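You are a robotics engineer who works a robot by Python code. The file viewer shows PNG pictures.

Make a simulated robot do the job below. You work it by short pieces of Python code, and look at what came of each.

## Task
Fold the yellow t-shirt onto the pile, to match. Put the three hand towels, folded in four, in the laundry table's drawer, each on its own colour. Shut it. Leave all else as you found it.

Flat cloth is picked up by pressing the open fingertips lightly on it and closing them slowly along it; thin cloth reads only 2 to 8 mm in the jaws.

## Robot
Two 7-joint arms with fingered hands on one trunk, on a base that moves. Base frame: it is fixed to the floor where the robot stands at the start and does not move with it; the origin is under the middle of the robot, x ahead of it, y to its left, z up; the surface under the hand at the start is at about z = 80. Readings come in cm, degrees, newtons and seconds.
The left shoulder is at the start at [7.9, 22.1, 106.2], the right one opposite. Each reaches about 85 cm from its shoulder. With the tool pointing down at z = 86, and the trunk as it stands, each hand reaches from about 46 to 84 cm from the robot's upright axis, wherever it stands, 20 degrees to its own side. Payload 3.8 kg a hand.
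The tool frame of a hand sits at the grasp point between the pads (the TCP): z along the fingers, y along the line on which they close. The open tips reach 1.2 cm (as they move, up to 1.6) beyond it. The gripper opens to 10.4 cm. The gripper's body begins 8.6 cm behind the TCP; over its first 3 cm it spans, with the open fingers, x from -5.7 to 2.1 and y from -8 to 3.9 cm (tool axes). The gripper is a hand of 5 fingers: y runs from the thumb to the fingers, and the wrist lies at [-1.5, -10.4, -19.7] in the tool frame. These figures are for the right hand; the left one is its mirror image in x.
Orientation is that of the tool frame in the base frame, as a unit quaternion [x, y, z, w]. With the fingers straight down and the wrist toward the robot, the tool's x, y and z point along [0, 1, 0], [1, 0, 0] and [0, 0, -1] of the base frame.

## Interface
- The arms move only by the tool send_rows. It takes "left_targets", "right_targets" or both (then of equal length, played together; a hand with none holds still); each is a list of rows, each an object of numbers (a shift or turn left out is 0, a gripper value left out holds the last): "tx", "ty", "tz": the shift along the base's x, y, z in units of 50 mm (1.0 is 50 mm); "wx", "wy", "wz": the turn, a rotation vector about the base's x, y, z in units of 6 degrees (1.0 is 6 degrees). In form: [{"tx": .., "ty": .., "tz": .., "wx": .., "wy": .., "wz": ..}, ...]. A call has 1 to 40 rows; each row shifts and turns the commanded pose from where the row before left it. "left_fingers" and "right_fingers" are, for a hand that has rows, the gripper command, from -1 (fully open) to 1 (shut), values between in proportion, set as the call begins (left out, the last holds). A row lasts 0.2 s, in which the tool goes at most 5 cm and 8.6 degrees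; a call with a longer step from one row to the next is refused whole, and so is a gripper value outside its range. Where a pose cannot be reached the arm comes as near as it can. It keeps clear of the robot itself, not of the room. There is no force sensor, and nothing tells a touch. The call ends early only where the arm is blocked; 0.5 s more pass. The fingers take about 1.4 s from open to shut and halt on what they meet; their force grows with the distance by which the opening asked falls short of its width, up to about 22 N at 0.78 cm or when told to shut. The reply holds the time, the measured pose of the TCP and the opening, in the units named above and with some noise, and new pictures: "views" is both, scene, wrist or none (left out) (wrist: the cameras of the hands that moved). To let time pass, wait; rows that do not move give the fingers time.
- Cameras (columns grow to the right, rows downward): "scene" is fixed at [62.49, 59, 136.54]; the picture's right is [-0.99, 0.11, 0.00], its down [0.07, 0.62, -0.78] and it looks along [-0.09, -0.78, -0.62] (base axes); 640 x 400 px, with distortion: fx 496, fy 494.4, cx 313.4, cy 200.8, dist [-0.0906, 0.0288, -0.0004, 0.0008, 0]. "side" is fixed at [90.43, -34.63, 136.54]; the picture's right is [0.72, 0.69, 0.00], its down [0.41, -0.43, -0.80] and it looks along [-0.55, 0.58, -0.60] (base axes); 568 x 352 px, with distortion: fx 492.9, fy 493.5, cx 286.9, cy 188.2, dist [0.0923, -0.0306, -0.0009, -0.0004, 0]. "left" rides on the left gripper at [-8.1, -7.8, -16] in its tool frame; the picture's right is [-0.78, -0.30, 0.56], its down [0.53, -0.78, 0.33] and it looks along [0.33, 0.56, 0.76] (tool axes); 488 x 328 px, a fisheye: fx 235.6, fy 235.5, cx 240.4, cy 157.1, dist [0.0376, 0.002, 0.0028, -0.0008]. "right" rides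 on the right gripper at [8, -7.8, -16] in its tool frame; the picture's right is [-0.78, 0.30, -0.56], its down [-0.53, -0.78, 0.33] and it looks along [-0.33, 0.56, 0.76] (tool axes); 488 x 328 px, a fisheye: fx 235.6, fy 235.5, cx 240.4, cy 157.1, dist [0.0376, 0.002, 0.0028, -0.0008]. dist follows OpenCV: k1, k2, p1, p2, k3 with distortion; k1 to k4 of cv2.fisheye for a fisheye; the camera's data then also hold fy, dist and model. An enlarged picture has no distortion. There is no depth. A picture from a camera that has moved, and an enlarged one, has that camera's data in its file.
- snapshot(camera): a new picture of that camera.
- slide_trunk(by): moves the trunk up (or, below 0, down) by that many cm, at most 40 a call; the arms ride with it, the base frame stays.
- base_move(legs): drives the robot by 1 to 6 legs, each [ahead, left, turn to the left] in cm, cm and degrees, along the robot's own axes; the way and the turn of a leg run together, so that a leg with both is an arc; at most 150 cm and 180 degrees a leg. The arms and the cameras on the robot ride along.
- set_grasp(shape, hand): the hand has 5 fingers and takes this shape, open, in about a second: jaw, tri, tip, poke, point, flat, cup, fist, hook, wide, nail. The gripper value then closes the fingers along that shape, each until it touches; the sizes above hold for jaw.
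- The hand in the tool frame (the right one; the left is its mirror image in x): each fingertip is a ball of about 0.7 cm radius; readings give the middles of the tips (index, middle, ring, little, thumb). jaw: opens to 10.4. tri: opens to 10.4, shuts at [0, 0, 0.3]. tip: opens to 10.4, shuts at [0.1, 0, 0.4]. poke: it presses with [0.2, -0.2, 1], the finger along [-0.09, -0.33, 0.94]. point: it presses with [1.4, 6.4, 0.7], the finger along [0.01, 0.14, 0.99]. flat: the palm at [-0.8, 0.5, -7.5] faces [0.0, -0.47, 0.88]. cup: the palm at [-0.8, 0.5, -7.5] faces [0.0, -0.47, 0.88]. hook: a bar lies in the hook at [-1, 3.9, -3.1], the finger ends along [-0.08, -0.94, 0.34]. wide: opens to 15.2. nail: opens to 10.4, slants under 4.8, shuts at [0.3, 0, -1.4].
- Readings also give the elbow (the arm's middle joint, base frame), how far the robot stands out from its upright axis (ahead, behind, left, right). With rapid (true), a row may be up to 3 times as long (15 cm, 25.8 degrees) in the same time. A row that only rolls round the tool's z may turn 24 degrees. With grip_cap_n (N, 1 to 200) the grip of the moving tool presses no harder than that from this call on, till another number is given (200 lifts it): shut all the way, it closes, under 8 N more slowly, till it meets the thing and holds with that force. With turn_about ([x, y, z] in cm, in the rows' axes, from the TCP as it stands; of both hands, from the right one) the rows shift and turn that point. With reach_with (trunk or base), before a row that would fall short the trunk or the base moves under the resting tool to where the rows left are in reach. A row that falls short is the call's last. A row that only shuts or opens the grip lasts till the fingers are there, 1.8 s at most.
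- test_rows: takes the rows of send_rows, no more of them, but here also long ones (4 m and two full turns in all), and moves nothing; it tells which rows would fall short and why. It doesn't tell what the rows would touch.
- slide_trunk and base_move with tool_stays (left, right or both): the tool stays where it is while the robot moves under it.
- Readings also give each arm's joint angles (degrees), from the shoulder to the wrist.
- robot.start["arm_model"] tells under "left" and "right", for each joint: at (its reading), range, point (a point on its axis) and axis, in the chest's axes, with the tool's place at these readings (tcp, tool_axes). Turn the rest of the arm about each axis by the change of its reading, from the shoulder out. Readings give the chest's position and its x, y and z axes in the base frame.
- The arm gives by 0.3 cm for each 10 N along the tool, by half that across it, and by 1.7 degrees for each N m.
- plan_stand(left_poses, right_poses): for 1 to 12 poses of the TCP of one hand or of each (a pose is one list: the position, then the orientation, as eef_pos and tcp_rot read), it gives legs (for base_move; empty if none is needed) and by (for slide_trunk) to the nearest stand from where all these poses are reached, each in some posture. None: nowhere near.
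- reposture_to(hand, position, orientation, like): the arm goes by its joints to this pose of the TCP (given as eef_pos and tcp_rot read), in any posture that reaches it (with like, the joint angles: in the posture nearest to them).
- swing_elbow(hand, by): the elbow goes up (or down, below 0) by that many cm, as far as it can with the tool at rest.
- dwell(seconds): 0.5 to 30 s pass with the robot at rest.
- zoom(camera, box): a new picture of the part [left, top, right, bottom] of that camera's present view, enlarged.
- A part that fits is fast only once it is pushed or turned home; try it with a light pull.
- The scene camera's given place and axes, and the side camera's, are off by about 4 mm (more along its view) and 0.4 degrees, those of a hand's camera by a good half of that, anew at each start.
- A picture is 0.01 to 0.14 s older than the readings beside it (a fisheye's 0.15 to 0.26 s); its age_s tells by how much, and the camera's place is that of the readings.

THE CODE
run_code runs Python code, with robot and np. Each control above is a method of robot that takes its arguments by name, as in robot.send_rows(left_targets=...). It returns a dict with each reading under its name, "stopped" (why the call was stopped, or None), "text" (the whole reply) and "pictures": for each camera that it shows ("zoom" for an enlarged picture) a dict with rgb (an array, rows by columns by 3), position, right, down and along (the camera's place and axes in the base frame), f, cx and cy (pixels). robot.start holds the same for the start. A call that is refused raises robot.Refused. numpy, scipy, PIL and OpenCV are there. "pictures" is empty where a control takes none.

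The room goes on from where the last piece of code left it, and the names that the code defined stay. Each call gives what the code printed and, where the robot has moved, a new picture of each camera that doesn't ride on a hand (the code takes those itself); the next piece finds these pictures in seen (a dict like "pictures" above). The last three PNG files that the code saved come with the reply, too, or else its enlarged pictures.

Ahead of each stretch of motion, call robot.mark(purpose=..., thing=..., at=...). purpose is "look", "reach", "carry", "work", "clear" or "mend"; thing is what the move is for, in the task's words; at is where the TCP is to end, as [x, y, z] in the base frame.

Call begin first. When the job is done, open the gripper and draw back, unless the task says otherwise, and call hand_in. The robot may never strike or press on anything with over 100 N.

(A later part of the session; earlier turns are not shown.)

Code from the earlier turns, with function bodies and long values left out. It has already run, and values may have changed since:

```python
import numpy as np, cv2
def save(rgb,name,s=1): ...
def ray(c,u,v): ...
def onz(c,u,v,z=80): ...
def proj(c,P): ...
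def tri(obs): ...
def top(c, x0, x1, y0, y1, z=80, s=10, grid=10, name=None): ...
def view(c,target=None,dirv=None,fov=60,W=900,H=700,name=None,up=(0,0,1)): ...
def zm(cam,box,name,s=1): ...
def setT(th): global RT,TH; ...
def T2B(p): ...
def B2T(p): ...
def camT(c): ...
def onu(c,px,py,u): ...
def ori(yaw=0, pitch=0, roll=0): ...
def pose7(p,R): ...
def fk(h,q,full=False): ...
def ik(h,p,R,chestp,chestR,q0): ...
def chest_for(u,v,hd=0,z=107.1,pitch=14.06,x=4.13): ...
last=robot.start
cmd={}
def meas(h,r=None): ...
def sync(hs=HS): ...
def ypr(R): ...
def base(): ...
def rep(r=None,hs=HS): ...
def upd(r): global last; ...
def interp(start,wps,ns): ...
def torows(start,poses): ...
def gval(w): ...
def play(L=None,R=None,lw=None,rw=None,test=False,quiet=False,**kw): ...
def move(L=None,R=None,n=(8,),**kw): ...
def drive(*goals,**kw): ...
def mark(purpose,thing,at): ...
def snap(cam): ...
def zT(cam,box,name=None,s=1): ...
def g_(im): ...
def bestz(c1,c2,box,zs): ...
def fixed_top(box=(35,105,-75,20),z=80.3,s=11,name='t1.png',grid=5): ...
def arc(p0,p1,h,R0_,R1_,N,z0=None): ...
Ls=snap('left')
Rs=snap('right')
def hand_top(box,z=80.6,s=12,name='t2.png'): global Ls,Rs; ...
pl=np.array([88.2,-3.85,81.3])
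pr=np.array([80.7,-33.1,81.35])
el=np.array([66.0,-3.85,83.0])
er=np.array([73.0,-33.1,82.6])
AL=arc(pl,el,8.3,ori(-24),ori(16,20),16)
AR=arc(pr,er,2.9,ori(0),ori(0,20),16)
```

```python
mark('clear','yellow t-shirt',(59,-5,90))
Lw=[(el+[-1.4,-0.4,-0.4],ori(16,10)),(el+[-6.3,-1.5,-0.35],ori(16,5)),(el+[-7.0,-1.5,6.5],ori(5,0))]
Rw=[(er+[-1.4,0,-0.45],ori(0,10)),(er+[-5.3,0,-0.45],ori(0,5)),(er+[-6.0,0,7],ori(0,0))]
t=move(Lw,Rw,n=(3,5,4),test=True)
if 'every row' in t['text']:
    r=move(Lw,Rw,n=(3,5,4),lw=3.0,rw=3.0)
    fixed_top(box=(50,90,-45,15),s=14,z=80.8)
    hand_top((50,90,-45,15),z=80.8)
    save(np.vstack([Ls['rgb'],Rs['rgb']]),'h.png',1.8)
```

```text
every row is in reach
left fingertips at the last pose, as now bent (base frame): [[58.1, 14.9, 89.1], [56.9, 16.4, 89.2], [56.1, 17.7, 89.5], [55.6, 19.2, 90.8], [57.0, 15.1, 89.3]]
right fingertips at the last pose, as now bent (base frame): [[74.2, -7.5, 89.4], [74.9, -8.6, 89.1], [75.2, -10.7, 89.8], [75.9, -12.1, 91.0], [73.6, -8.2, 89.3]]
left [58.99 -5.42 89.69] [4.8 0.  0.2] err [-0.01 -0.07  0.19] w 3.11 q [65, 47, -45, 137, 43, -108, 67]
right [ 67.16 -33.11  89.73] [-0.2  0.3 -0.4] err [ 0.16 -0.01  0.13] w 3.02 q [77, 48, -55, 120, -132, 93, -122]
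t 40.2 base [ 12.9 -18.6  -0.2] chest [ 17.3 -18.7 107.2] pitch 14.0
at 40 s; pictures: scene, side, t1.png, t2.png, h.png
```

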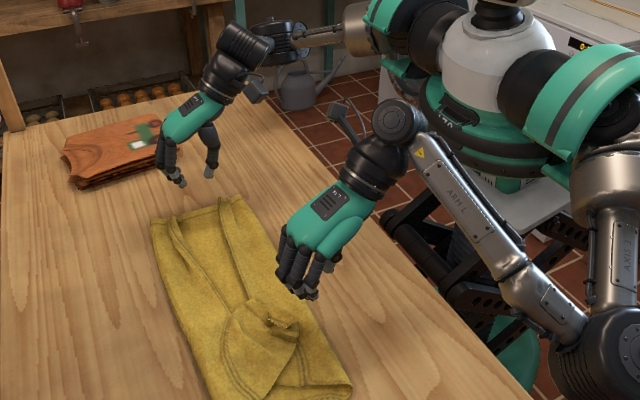

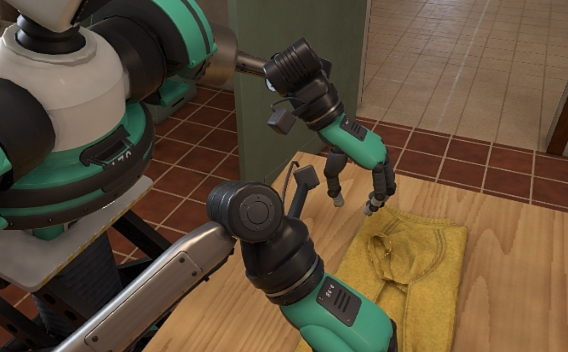

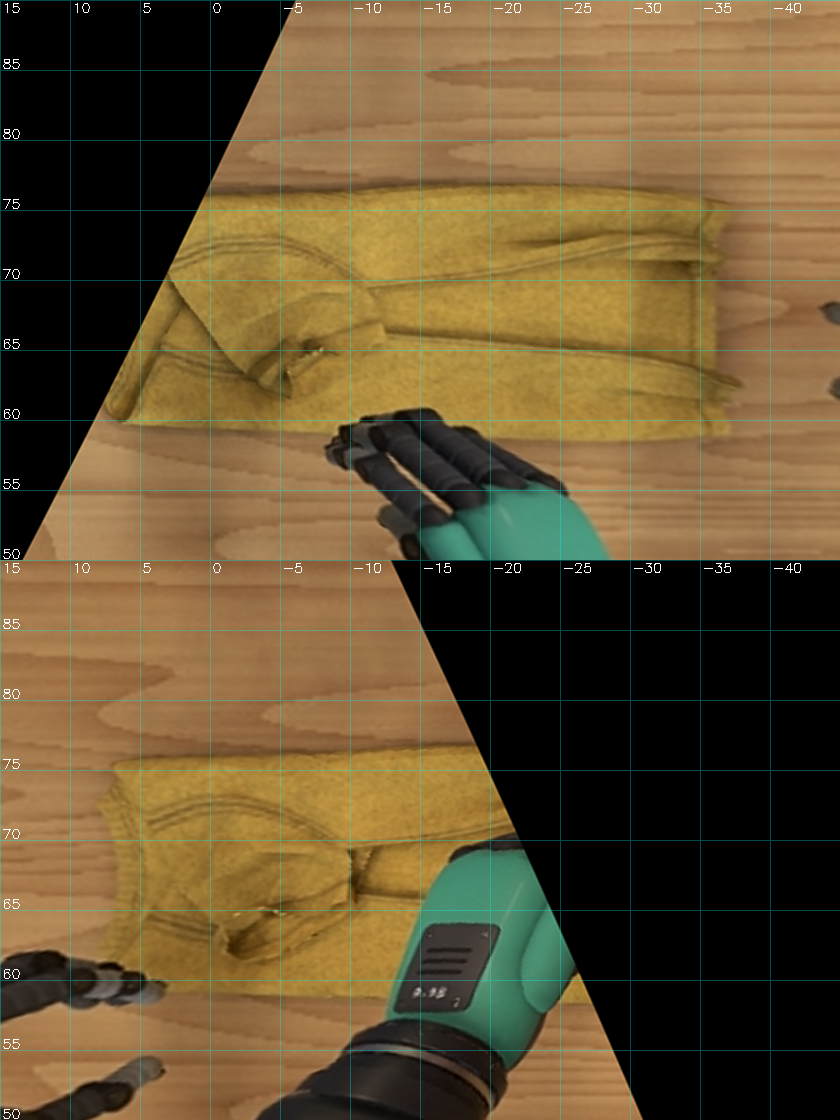

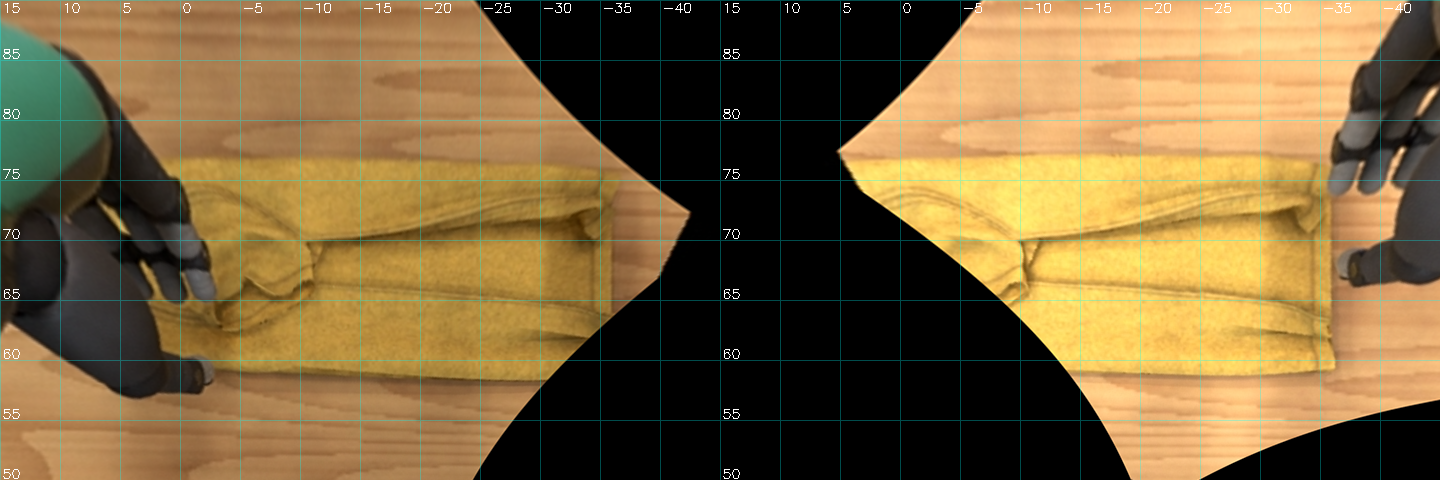

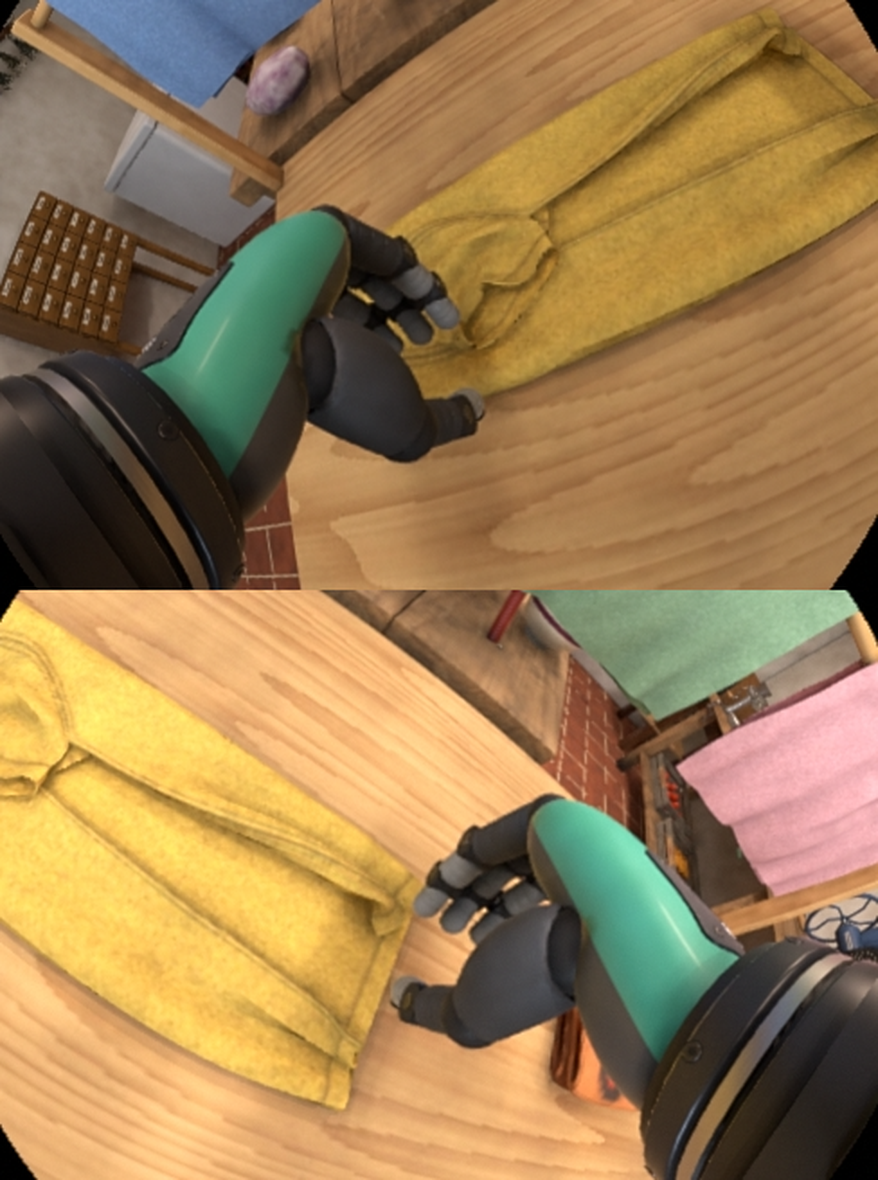

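```python
za=zT('scene',[135,180,285,280],'z1.png',1.5); zb=zT('scene',[190,275,360,400],'z2.png',1.5); zc=zT('side',[330,195,480,320],'z3.png',1.5)
```

```text
at 40 s; pictures: z1.png, z2.png, z3.png
```

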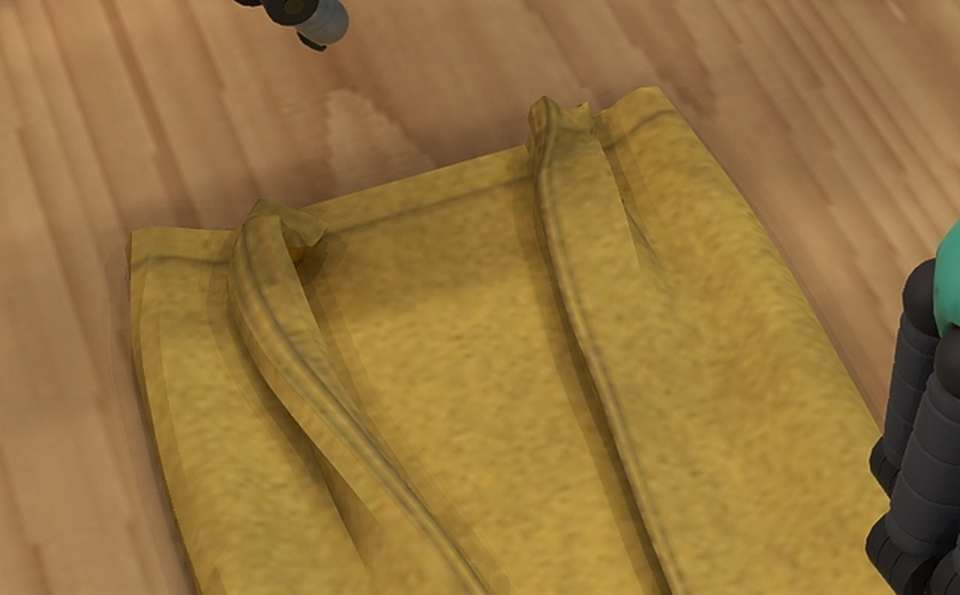

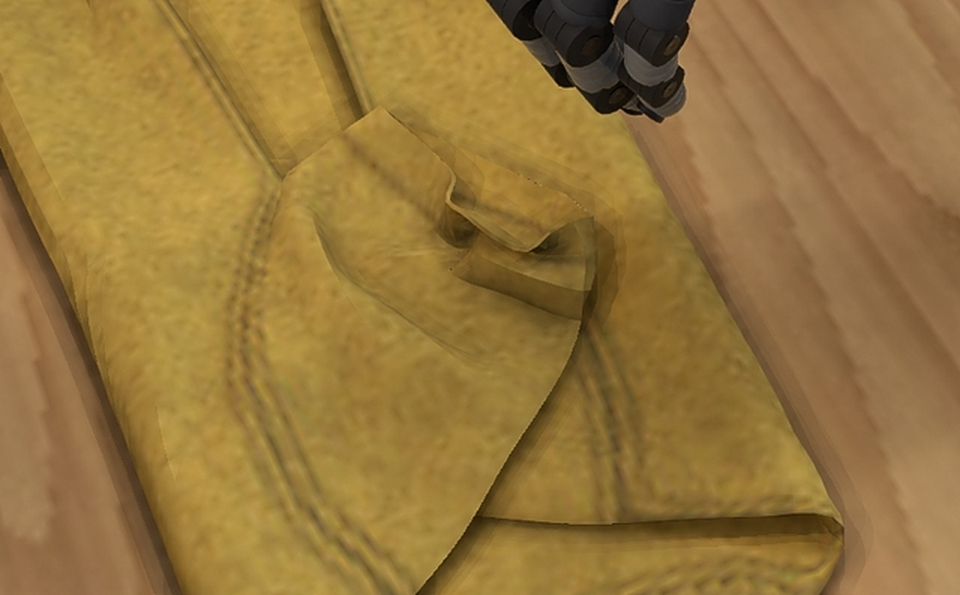

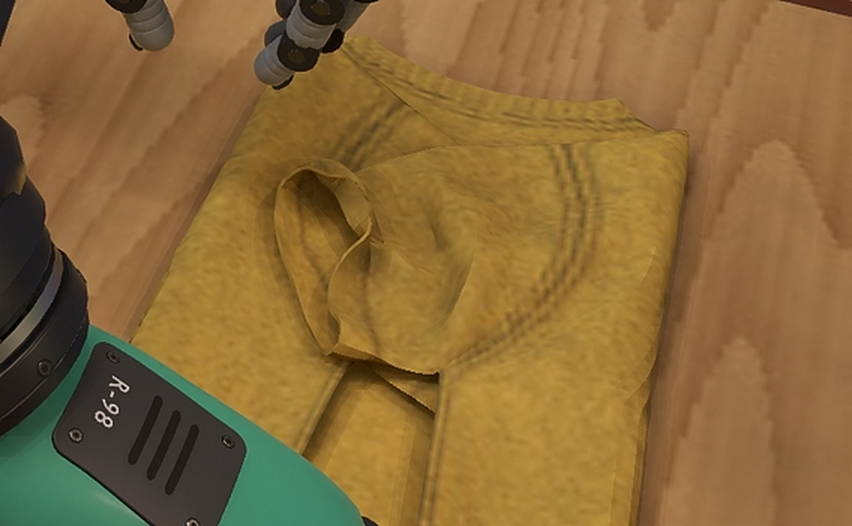

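```python
gl=np.array([73.3,-34.5,81.1]); gr=np.array([61.0,-34.6,81.1])
OL=ori(-90,-9); OR=ori(90,9)
Lw=[(np.array([70,-24,90.]),ori(-65,-5)),(gl+[0,0,3],OL),(gl,OL)]; Rw=[(np.array([62,-36,88.]),ori(65,5)),(gr+[0,0,3],OR),(gr,OR)]
PL=interp(cmd['left'],Lw,(9,5,3)); PR=interp(cmd['right'],Rw,(9,5,3))
el=np.array([73.3,2.0,83.8]); er=np.array([61.2,2.0,83.8])
AL=arc(gl+[0,1.2,0.3],el,13,OL,ori(-90,25),20); AR=arc(gr+[0,1.2,0.3],er,13,OR,ori(90,-15),20)
t=play(PL+AL+[(el+[0,6,0],ori(-90,10))],PR+AR+[(er+[0,6,0],ori(90,-5))],test=True)
```

```text
right hand would fall short: row 7, 8, 9, 10, 11, 12, 13, 14, 15, 16, 17, 18, 19, 20, 21, 22, 23, 24, 25, 26, 27, 28, 29, 30, 31, 32, 33, 34, 35, 36, 37, 38 (row 7: joint 7 at its end (1 is at the shoulder); short by 0.6 cm and 7.0 degrees; the last pose is in reach with the trunk moved by -5.0 cm; with reach_with the robot looks for a place from which the rows are in reach)
left fingertips at the last pose, as now bent (base frame): [[66.3, 30.3, 83.9], [67.9, 30.8, 83.9], [69.4, 31.4, 84.3], [70.8, 32.0, 85.5], [65.3, 34.7, 83.2]]
right fingertips at the last pose, as now bent (base frame): [[53.5, 30.3, 83.4], [55.1, 30.9, 83.4], [56.5, 31.6, 83.8], [57.9, 32.4, 85.0], [55.6, 26.3, 83.9]]
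at 40 s; pictures: scene, side
```

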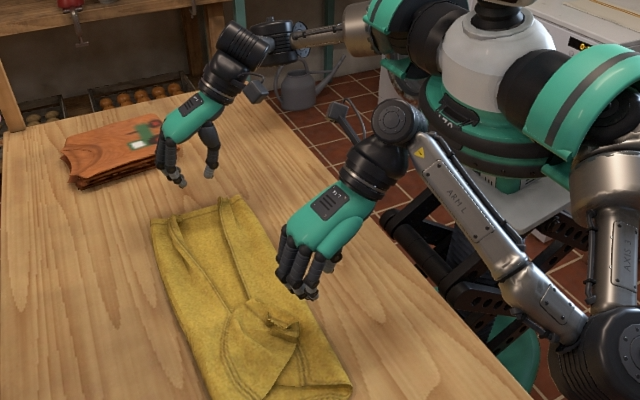

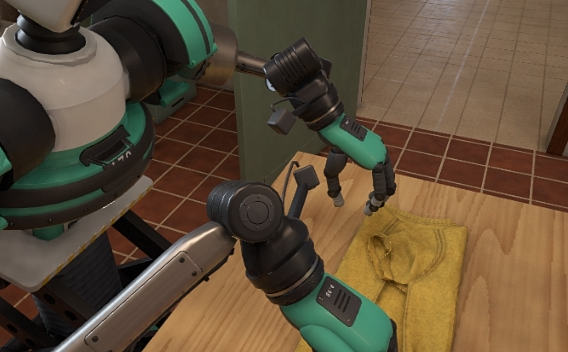

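```python
def chest_now():
    return B2T(last['chest position']), RT.T@np.array(last['chest axes']).T
def iktrack(h,poses,cp,cR,q0):
    q=np.array(q0,float); out=[]
    for p,R in poses:
        q,e=ik(h,p,R,cp,cR,q); out.append((round(float(e),1),q.round().astype(int).tolist()))
    return out
cp,cR=chest_now()
qRu=np.array([77,48,-55,120,48,-93,-20.])
print('cross fold right'); 
for o in iktrack('right',[(np.array([61,-37,90.]),OR),(gr,OR)]+AR[3::4]+[(er+[0,6,0],ori(90,-5))],cp,cR,qRu): print(o)
print('cross fold left'); 
for o in iktrack('left',[(gl,OL)]+AL[3::4]+[(el+[0,6,0],ori(-90,10))],cp,cR,last['left_joint angles']): print(o)
print('pickup')
for b in [(13,-18.6,0),(13,-8,0),(13,-5,-15),(12,3,-20),(10,10,-25),(8,15,-30)]:
    cp2,cR2=chest_for(*b)
    print(b)
    print('  L',iktrack('left',[((73.8,-12.5,82),ori(-108,0,-8)),((73.8,-5,105),ori(-108,0,-8))],cp2,cR2,[85,20,-50,50,50,-40,-50]))
    print('  R',iktrack('right',[((61.3,-12.5,82),ori(-68,0,8)),((61.3,-5,105),ori(-68,0,8))],cp2,cR2,[77,48,-55,110,48,-100,110]))
print(ori(0,0,10))
```

```text
cross fold right
(0.0, [54, 49, -21, 105, 102, -93, -49])
(0.0, [45, 47, -25, 104, 95, -84, -56])
(0.0, [56, 42, -29, 107, 94, -89, -43])
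(0.0, [73, 27, -38, 104, 87, -95, -27])
(0.0, [85, 7, -51, 88, 77, -96, -19])
(0.0, [88, -8, -60, 70, 71, -91, -20])
(0.0, [85, -14, -65, 62, 67, -85, -23])
(0.0, [84, -20, -63, 54, 67, -75, -26])
cross fold left
(0.0, [89, -21, -44, 25, 60, -79, -54])
(0.0, [86, -10, -41, 46, 62, -89, -47])
(0.0, [82, 3, -31, 64, 69, -98, -46])
(0.0, [74, 16, -18, 71, 80, -103, -54])
(0.0, [66, 23, -9, 67, 86, -104, -67])
(0.0, [61, 25, -7, 60, 87, -103, -78])
(0.0, [66, 30, -13, 59, 80, -107, -79])
pickup
(13, -18.6, 0)
  L [(0.0, [85, 6, -43, 37, 81, -102, -80]), (0.4, [123, 7, -108, 13, 148, -115, -86])]
  R [(0.0, [102, -2, -96, 87, 67, -115, 156]), (0.0, [141, -20, -100, 56, 101, -115, 137])]
(13, -8, 0)
  L [(0.5, [95, -13, -37, 11, 72, -95, -84]), (1.1, [116, -6, -34, 11, 78, -115, -76])]
  R [(0.0, [102, 19, -96, 107, 64, -115, 155]), (0.0, [141, 3, -98, 85, 99, -115, 143])]
(13, -5, -15)
  L [(0.0, [79, 18, -45, 55, 86, -95, -62]), (0.0, [102, 22, -40, 51, 95, -115, -53])]
  R [(0.0, [96, 5, -91, 97, 53, -115, 141]), (0.0, [136, -10, -89, 75, 89, -115, 133])]
(12, 3, -20)
  L [(0.0, [82, 11, -43, 44, 81, -92, -62]), (0.0, [103, 17, -37, 45, 88, -113, -51])]
  R [(0.0, [88, 12, -82, 99, 40, -115, 126]), (0.0, [131, -3, -86, 81, 82, -115, 127])]
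(10, 10, -25)
  L [(0.3, [95, -1, -35, 11, 72, -87, -74]), (0.0, [110, 9, -32, 24, 75, -110, -59])]
  R [(0.0, [84, 13, -76, 94, 33, -110, 113]), (0.0, [124, 0, -81, 79, 70, -115, 115])]
(8, 15, -30)
  L [(2.1, [95, 2, -38, 11, 75, -84, -72]), (1.2, [116, 8, -38, 11, 78, -105, -64])]
  R [(0.0, [86, 9, -76, 84, 33, -102, 105]), (0.0, [116, -4, -72, 71, 55, -115, 103])]
[[ 0.          1.          0.        ]
 [ 0.98480775  0.          0.17364818]
 [ 0.17364818  0.         -0.98480775]]
at 40 s; pictures: none, as the robot has not moved
```

```python
def repost(h,p,R,like):
    P=pose7(p,R)
    r=upd(robot.reposture_to(hand=h,position=P[:3],orientation=P[3:],like=[float(x) for x in like])); cmd[h]=(np.array(p,float),R); rep(r,[h]); return r
mark('reach','yellow t-shirt',gr)
r=repost('right',(61,-36,90),OR,[54,49,-21,105,102,-93,-49])
Lw=[(np.array([70,-24,90.]),ori(-65,-5)),(gl+[0,0,3],OL),(gl,OL)]; Rw=[(np.array([61,-35.5,87.5]),OR),(gr+[0,0,3],OR),(gr,OR)]
PL=interp(cmd['left'],Lw,(9,5,3)); PR=interp(cmd['right'],Rw,(9,5,3))
t=play(PL+AL+[(el+[0,6,0],ori(-90,10))],PR+AR+[(er+[0,6,0],ori(90,-5))],test=True)
```

```text
right [ 60.98 -36.03  89.99] [90.   9.1  0. ] err [-0.02 -0.03 -0.01] w 3.0 q [54, 47, -22, 106, 101, -92, -48]
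t 45.6 base [ 12.9 -18.6  -0.2] chest [ 17.2 -18.8 107.2] pitch 14.0
every row is in reach
left fingertips at the last pose, as now bent (base frame): [[66.3, 30.3, 83.9], [67.9, 30.8, 83.9], [69.4, 31.4, 84.3], [70.8, 32.0, 85.5], [65.3, 34.7, 83.2]]
right fingertips at the last pose, as now bent (base frame): [[53.5, 30.3, 83.2], [55.1, 30.9, 83.2], [56.6, 31.5, 83.6], [58.0, 32.4, 84.8], [55.6, 26.3, 83.7]]
at 46 s; pictures: scene, side
```

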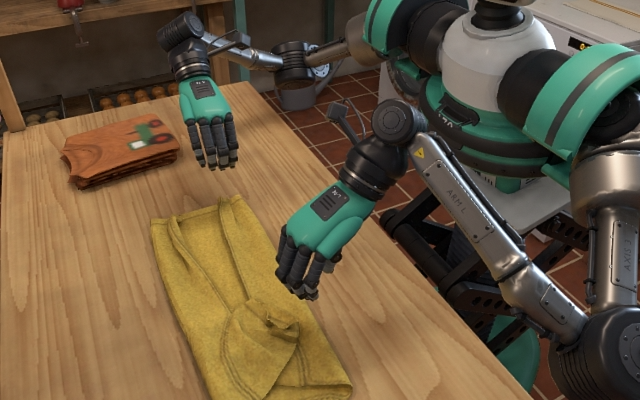

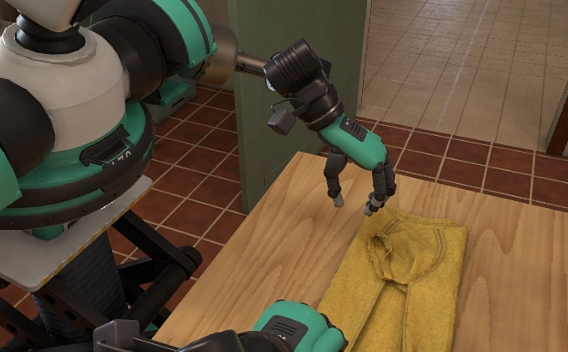

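```python
mark('reach','yellow t-shirt',gl)
r=play(PL,PR)
print(r['left_fingertips'],r['right_fingertips'])
def tips(h):
    p,R=meas(h); return (p+np.array(last[h+'_fingertips'])@R.T).round(2)
print(tips('left'),tips('right'))
zT('left',[180,120,340,270],'z1.png',1.3); zT('right',[150,120,310,270],'z2.png',1.3);
```

```text
left [ 73.28 -34.55  81.41] [-90.1  -8.8   0.1] err [-0.02 -0.05  0.31] w 3.11 q [96, -16, -74, 26, 92, -72, -52]
right [ 61.06 -34.62  81.52] [90.   8.9 -0.4] err [ 0.06 -0.02  0.42] w 3.04 q [45, 46, -24, 105, 95, -85, -55]
t 49.5 base [ 12.9 -18.6  -0.2] chest [ 17.  -18.7 107.2] pitch 13.9
[[-0.59, 2.07, 0.22], [1.05, 2.2, 0.38], [2.7, 2.36, -0.04], [4.17, 2.39, -1.13], [-0.01, -2.31, 0.24]] [[0.58, 2.19, 0.38], [-1.03, 2.14, 0.43], [-2.73, 2.28, 0.0], [-4.32, 2.51, -1.16], [0.0, -2.19, 0.34]]
[[ 72.69 -36.56  80.87]
 [ 74.33 -36.67  80.7 ]
 [ 75.98 -36.89  81.09]
 [ 77.45 -37.09  82.17]
 [ 73.28 -32.23  81.53]] [[ 60.48 -32.4   81.48]
 [ 62.09 -32.44  81.43]
 [ 63.79 -32.37  81.89]
 [ 65.37 -32.33  83.08]
 [ 61.06 -36.73  80.85]]
at 49 s; pictures: scene, side, z1.png, z2.png
```

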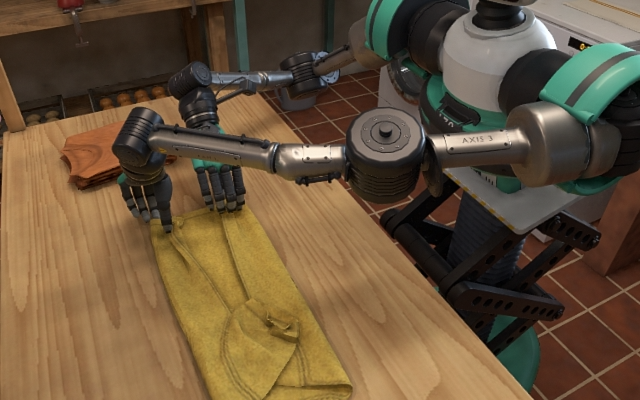

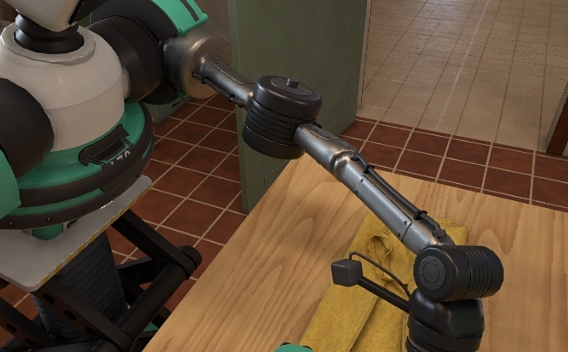

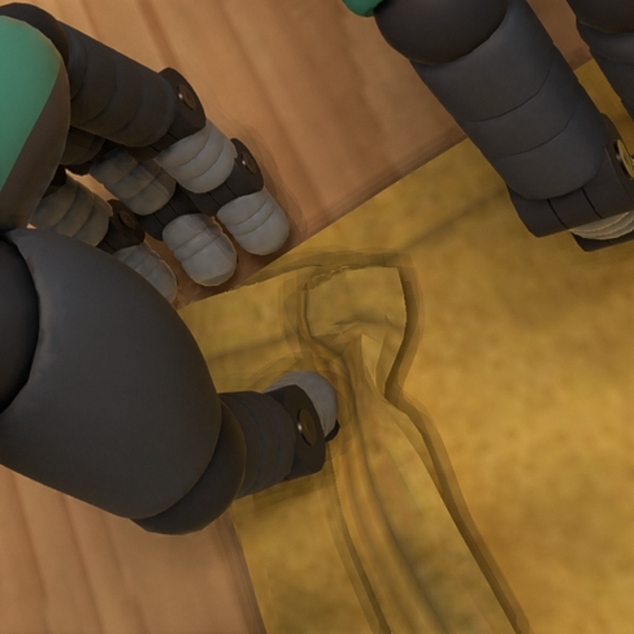

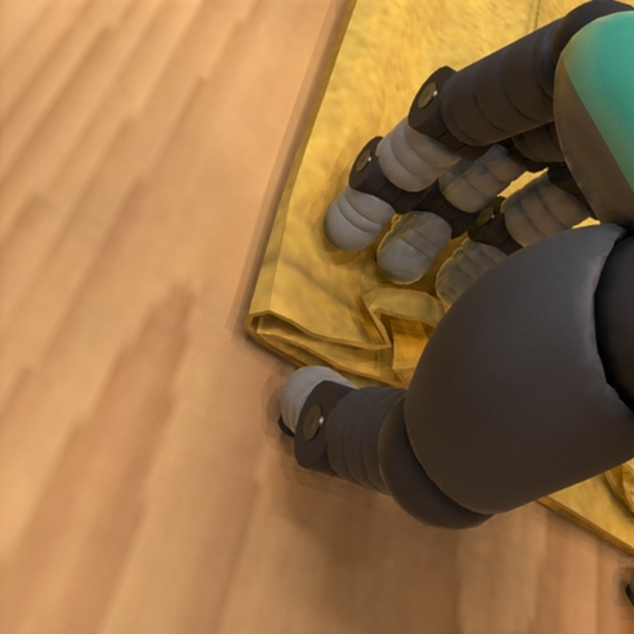

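```python
r=move([(gl+[0,1.1,-0.2],OL)],[(gr+[0,1.1,-0.2],OR)],n=(4,),lw=0,rw=0,grip_cap_n=7)
print(tips('left'),tips('right'))
zT('left',[180,120,340,270],'z1.png',1.3); zT('right',[150,120,310,270],'z2.png',1.3);zT('scene',[120,160,290,270],'z3.png',1.5);
```

```text
left [ 73.14 -33.53  81.48] [-90.1  -8.8   0.1] err [-0.16 -0.13  0.58] w 0.0 q [97, -12, -82, 32, 100, -70, -50]
right [ 61.02 -33.78  81.6 ] [90.   8.6 -0.6] err [ 0.02 -0.28  0.7 ] w 0.0 q [45, 45, -25, 105, 94, -84, -54]
t 50.8 base [ 12.9 -18.6  -0.2] chest [ 17.  -18.8 107.2] pitch 13.9
[[ 72.49 -34.01  80.87]
 [ 74.22 -34.05  80.89]
 [ 75.86 -34.08  81.3 ]
 [ 77.4  -34.29  82.62]
 [ 73.08 -32.29  81.3 ]] [[ 60.36 -33.42  81.23]
 [ 62.17 -32.89  81.25]
 [ 63.71 -32.92  81.7 ]
 [ 65.23 -33.45  82.94]
 [ 61.08 -35.17  80.95]]
at 51 s; pictures: scene, side, z1.png, z2.png, z3.png
```

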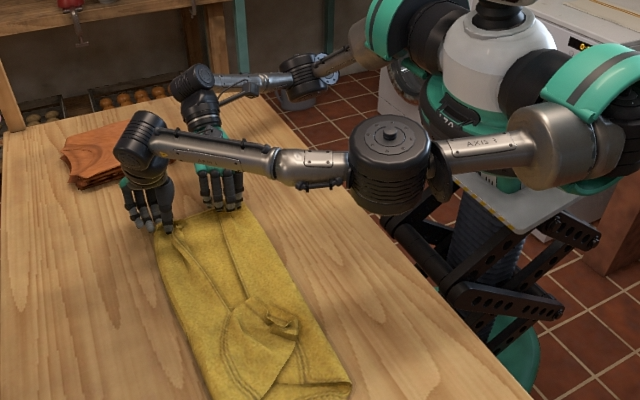

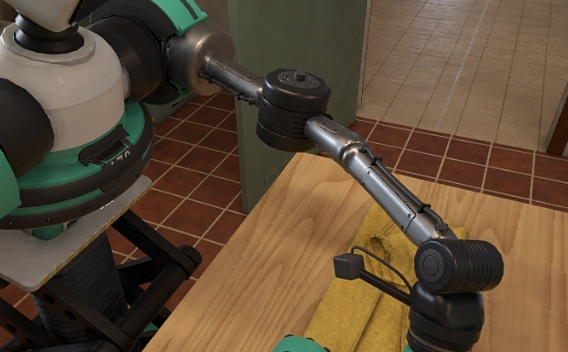

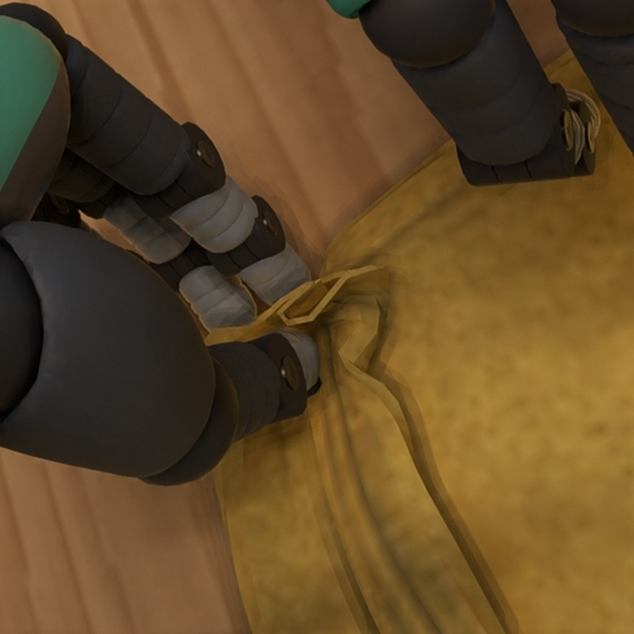

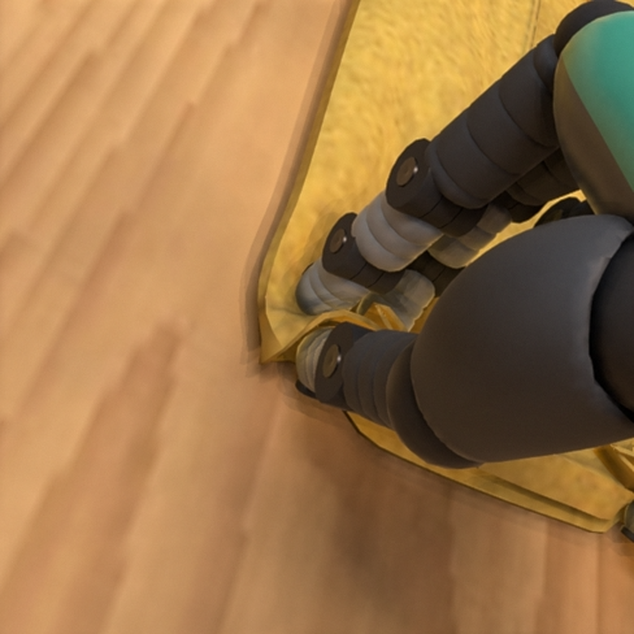

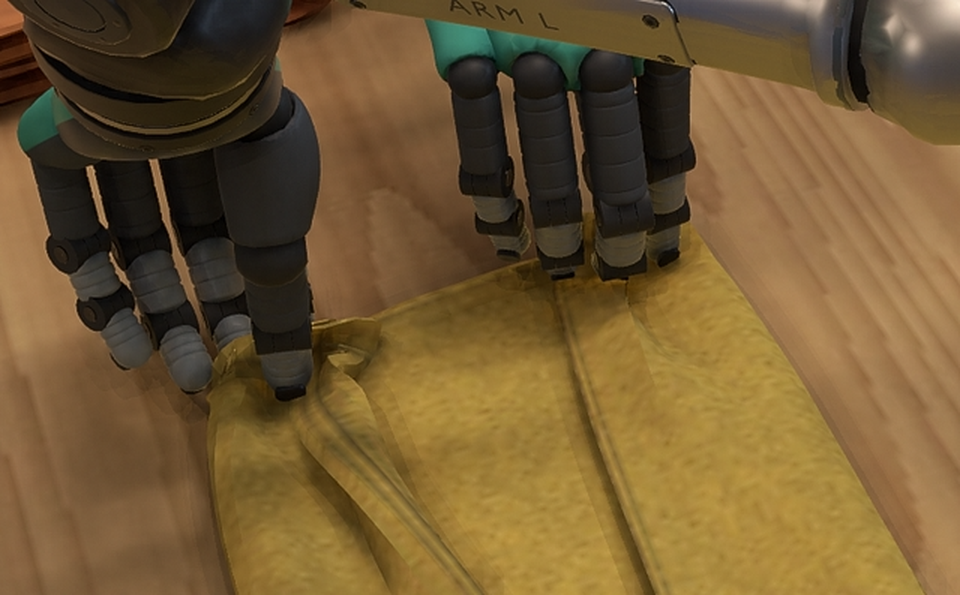

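```python
el=np.array([73.3,2.6,84.0]); er=np.array([61.2,2.6,84.0])
AL=arc((73.2,-33.4,81.5),el,13,OL,ori(-90,25),22); AR=arc((61.0,-33.6,81.5),er,13,OR,ori(90,-15),22)
mark('work','yellow t-shirt',el)
r=play(AL,AR,lw=0,rw=0,grip_cap_n=200)
fixed_top(box=(50,90,-40,20),s=14,z=81.5)
hand_top((50,90,-40,20),z=81.5)
save(np.vstack([Ls['rgb'],Rs['rgb']]),'h.png',1.8)
```

```text
left [73.35  2.65 84.06] [-89.9  24.7  -0.2] err [0.05 0.05 0.06] w 0.0 q [78, 46, -58, 59, 130, -83, -85]
right [61.2   2.51 84.03] [ 90.1 -15.   -0.3] err [-0.   -0.09  0.03] w 0.0 q [100, -11, -86, 60, 92, -72, -20]
t 56.3 base [ 12.9 -18.6  -0.2] chest [ 17.3 -18.8 107.3] pitch 14.0
at 57 s; pictures: scene, side, t1.png, t2.png, h.png
```

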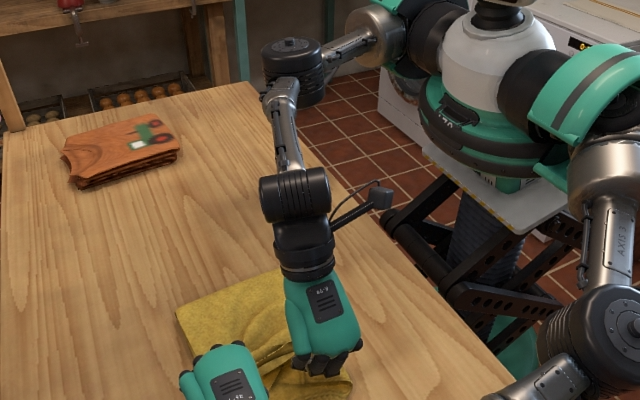

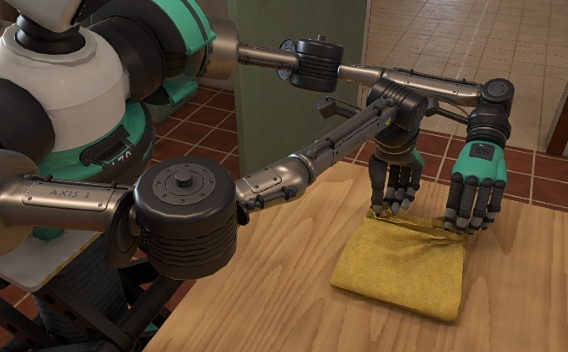

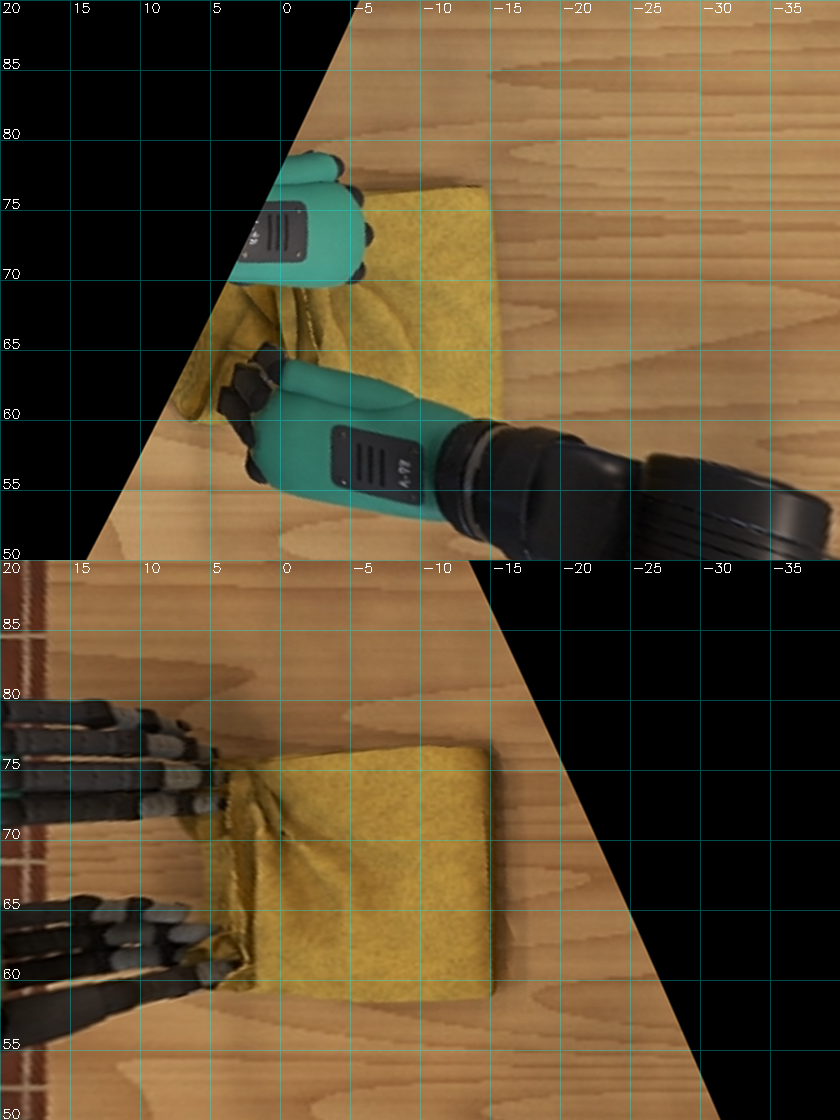

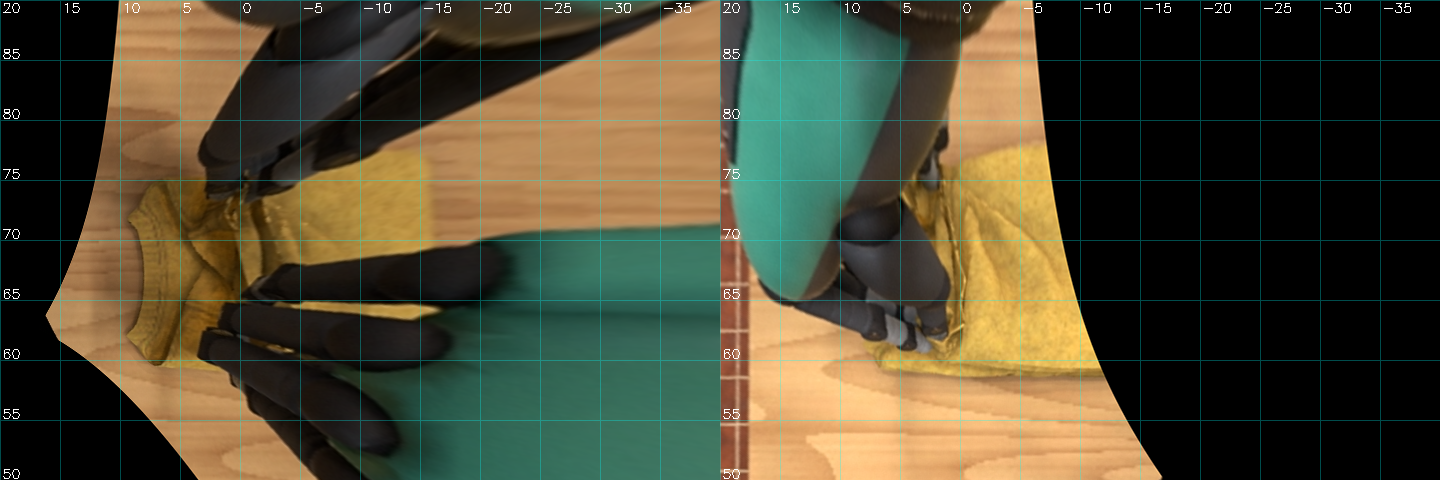

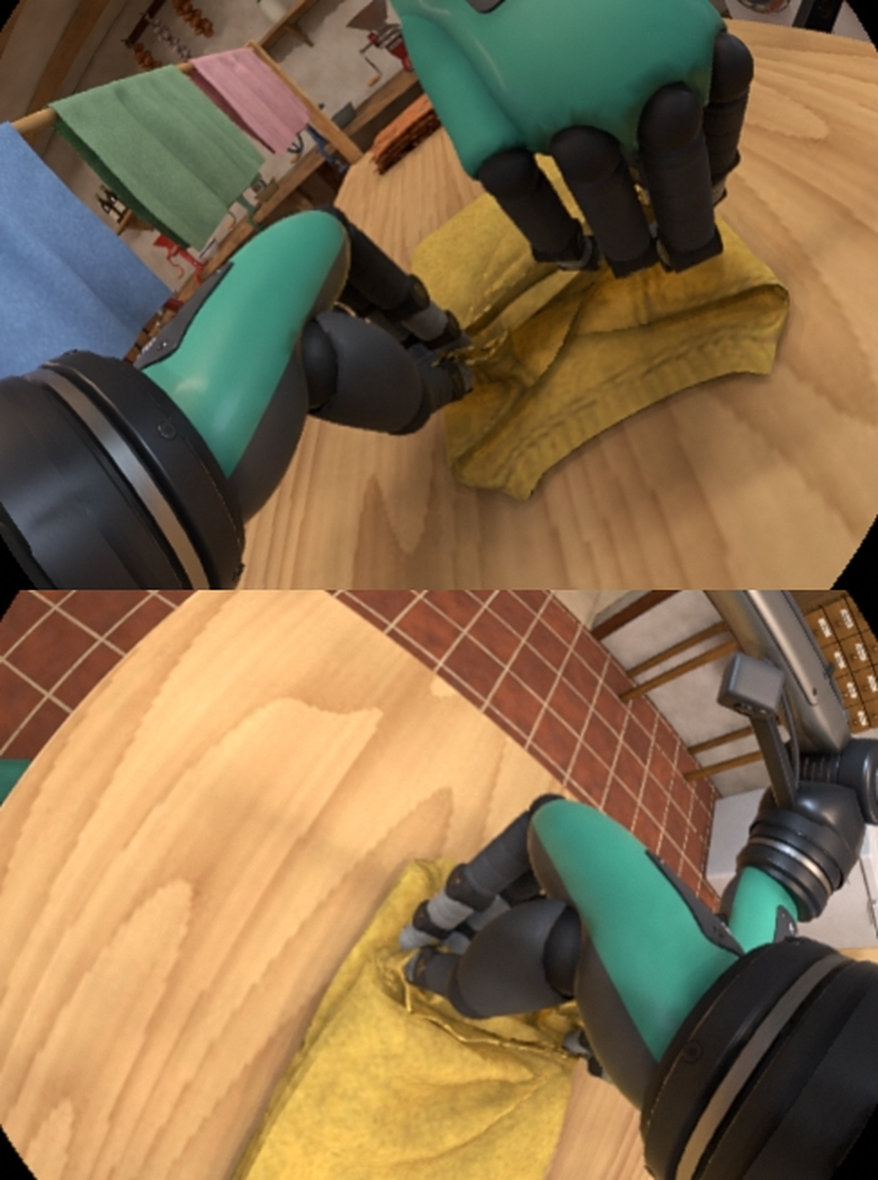

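```python
r=move([(el+[0,1.4,-0.5],ori(-90,25))],[(er+[0,1.4,-0.5],ori(90,-15))],n=(3,))
el=cmd['left'][0]; er=cmd['right'][0]
mark('clear','yellow t-shirt',(73,8,91))
Lw=[(el+[0,1.4,-0.5],ori(-90,15)),(el+[0,5.8,-0.6],ori(-90,8)),(el+[0,6.5,7],ori(-90,0))]
Rw=[(er+[0,1.4,-0.5],ori(90,-12)),(er+[0,5.6,-0.6],ori(90,-8)),(er+[-1,5.5,7],ori(80,0))]
t=move(Lw,Rw,n=(3,5,4),test=True)
if 'every row' in t['text']:
    r=move(Lw,Rw,n=(3,5,4),lw=3.0,rw=3.0)
    fixed_top(box=(50,90,-40,20),s=14,z=81.5)
    zT('side',[310,180,490,335],'z3.png',1.5)
    save(np.vstack([snap('left')['rgb'],snap('right')['rgb']]),'h.png',1.8)
```

```text
left [73.35  4.05 83.58] [-89.8  24.7  -0.1] err [0.05 0.05 0.08] w 0.0 q [78, 46, -58, 56, 130, -85, -87]
right [61.11  3.99 83.41] [ 90.1 -14.9  -0.2] err [-0.09 -0.01 -0.09] w 0.0 q [100, -15, -86, 56, 91, -71, -21]
t 57.6 base [ 12.9 -18.6  -0.2] chest [ 17.3 -18.8 107.3] pitch 14.0
every row is in reach
left fingertips at the last pose, as now bent (base frame): [[64.9, 34.4, 90.1], [66.4, 35.0, 90.2], [67.8, 35.9, 90.5], [69.4, 36.3, 91.8], [65.0, 35.8, 90.3]]
right fingertips at the last pose, as now bent (base frame): [[52.7, 29.6, 90.1], [54.5, 30.0, 90.1], [56.0, 29.9, 90.5], [57.4, 30.4, 91.7], [53.7, 28.6, 90.1]]
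left [73.32 10.68 90.52] [-90.    0.2   0.2] err [0.02 0.18 0.02] w 3.15 q [95, 49, -65, 61, 112, -94, -75]
right [60.15  9.43 90.35] [80.1 -0.2 -0.1] err [-0.05 -0.07 -0.15] w 3.19 q [105, -12, -85, 64, 92, -58, -5]
t 60.6 base [ 12.9 -18.6  -0.2] chest [ 17.1 -18.8 107.3] pitch 14.0
at 61 s; pictures: scene, side, t1.png, z3.png, h.png
```

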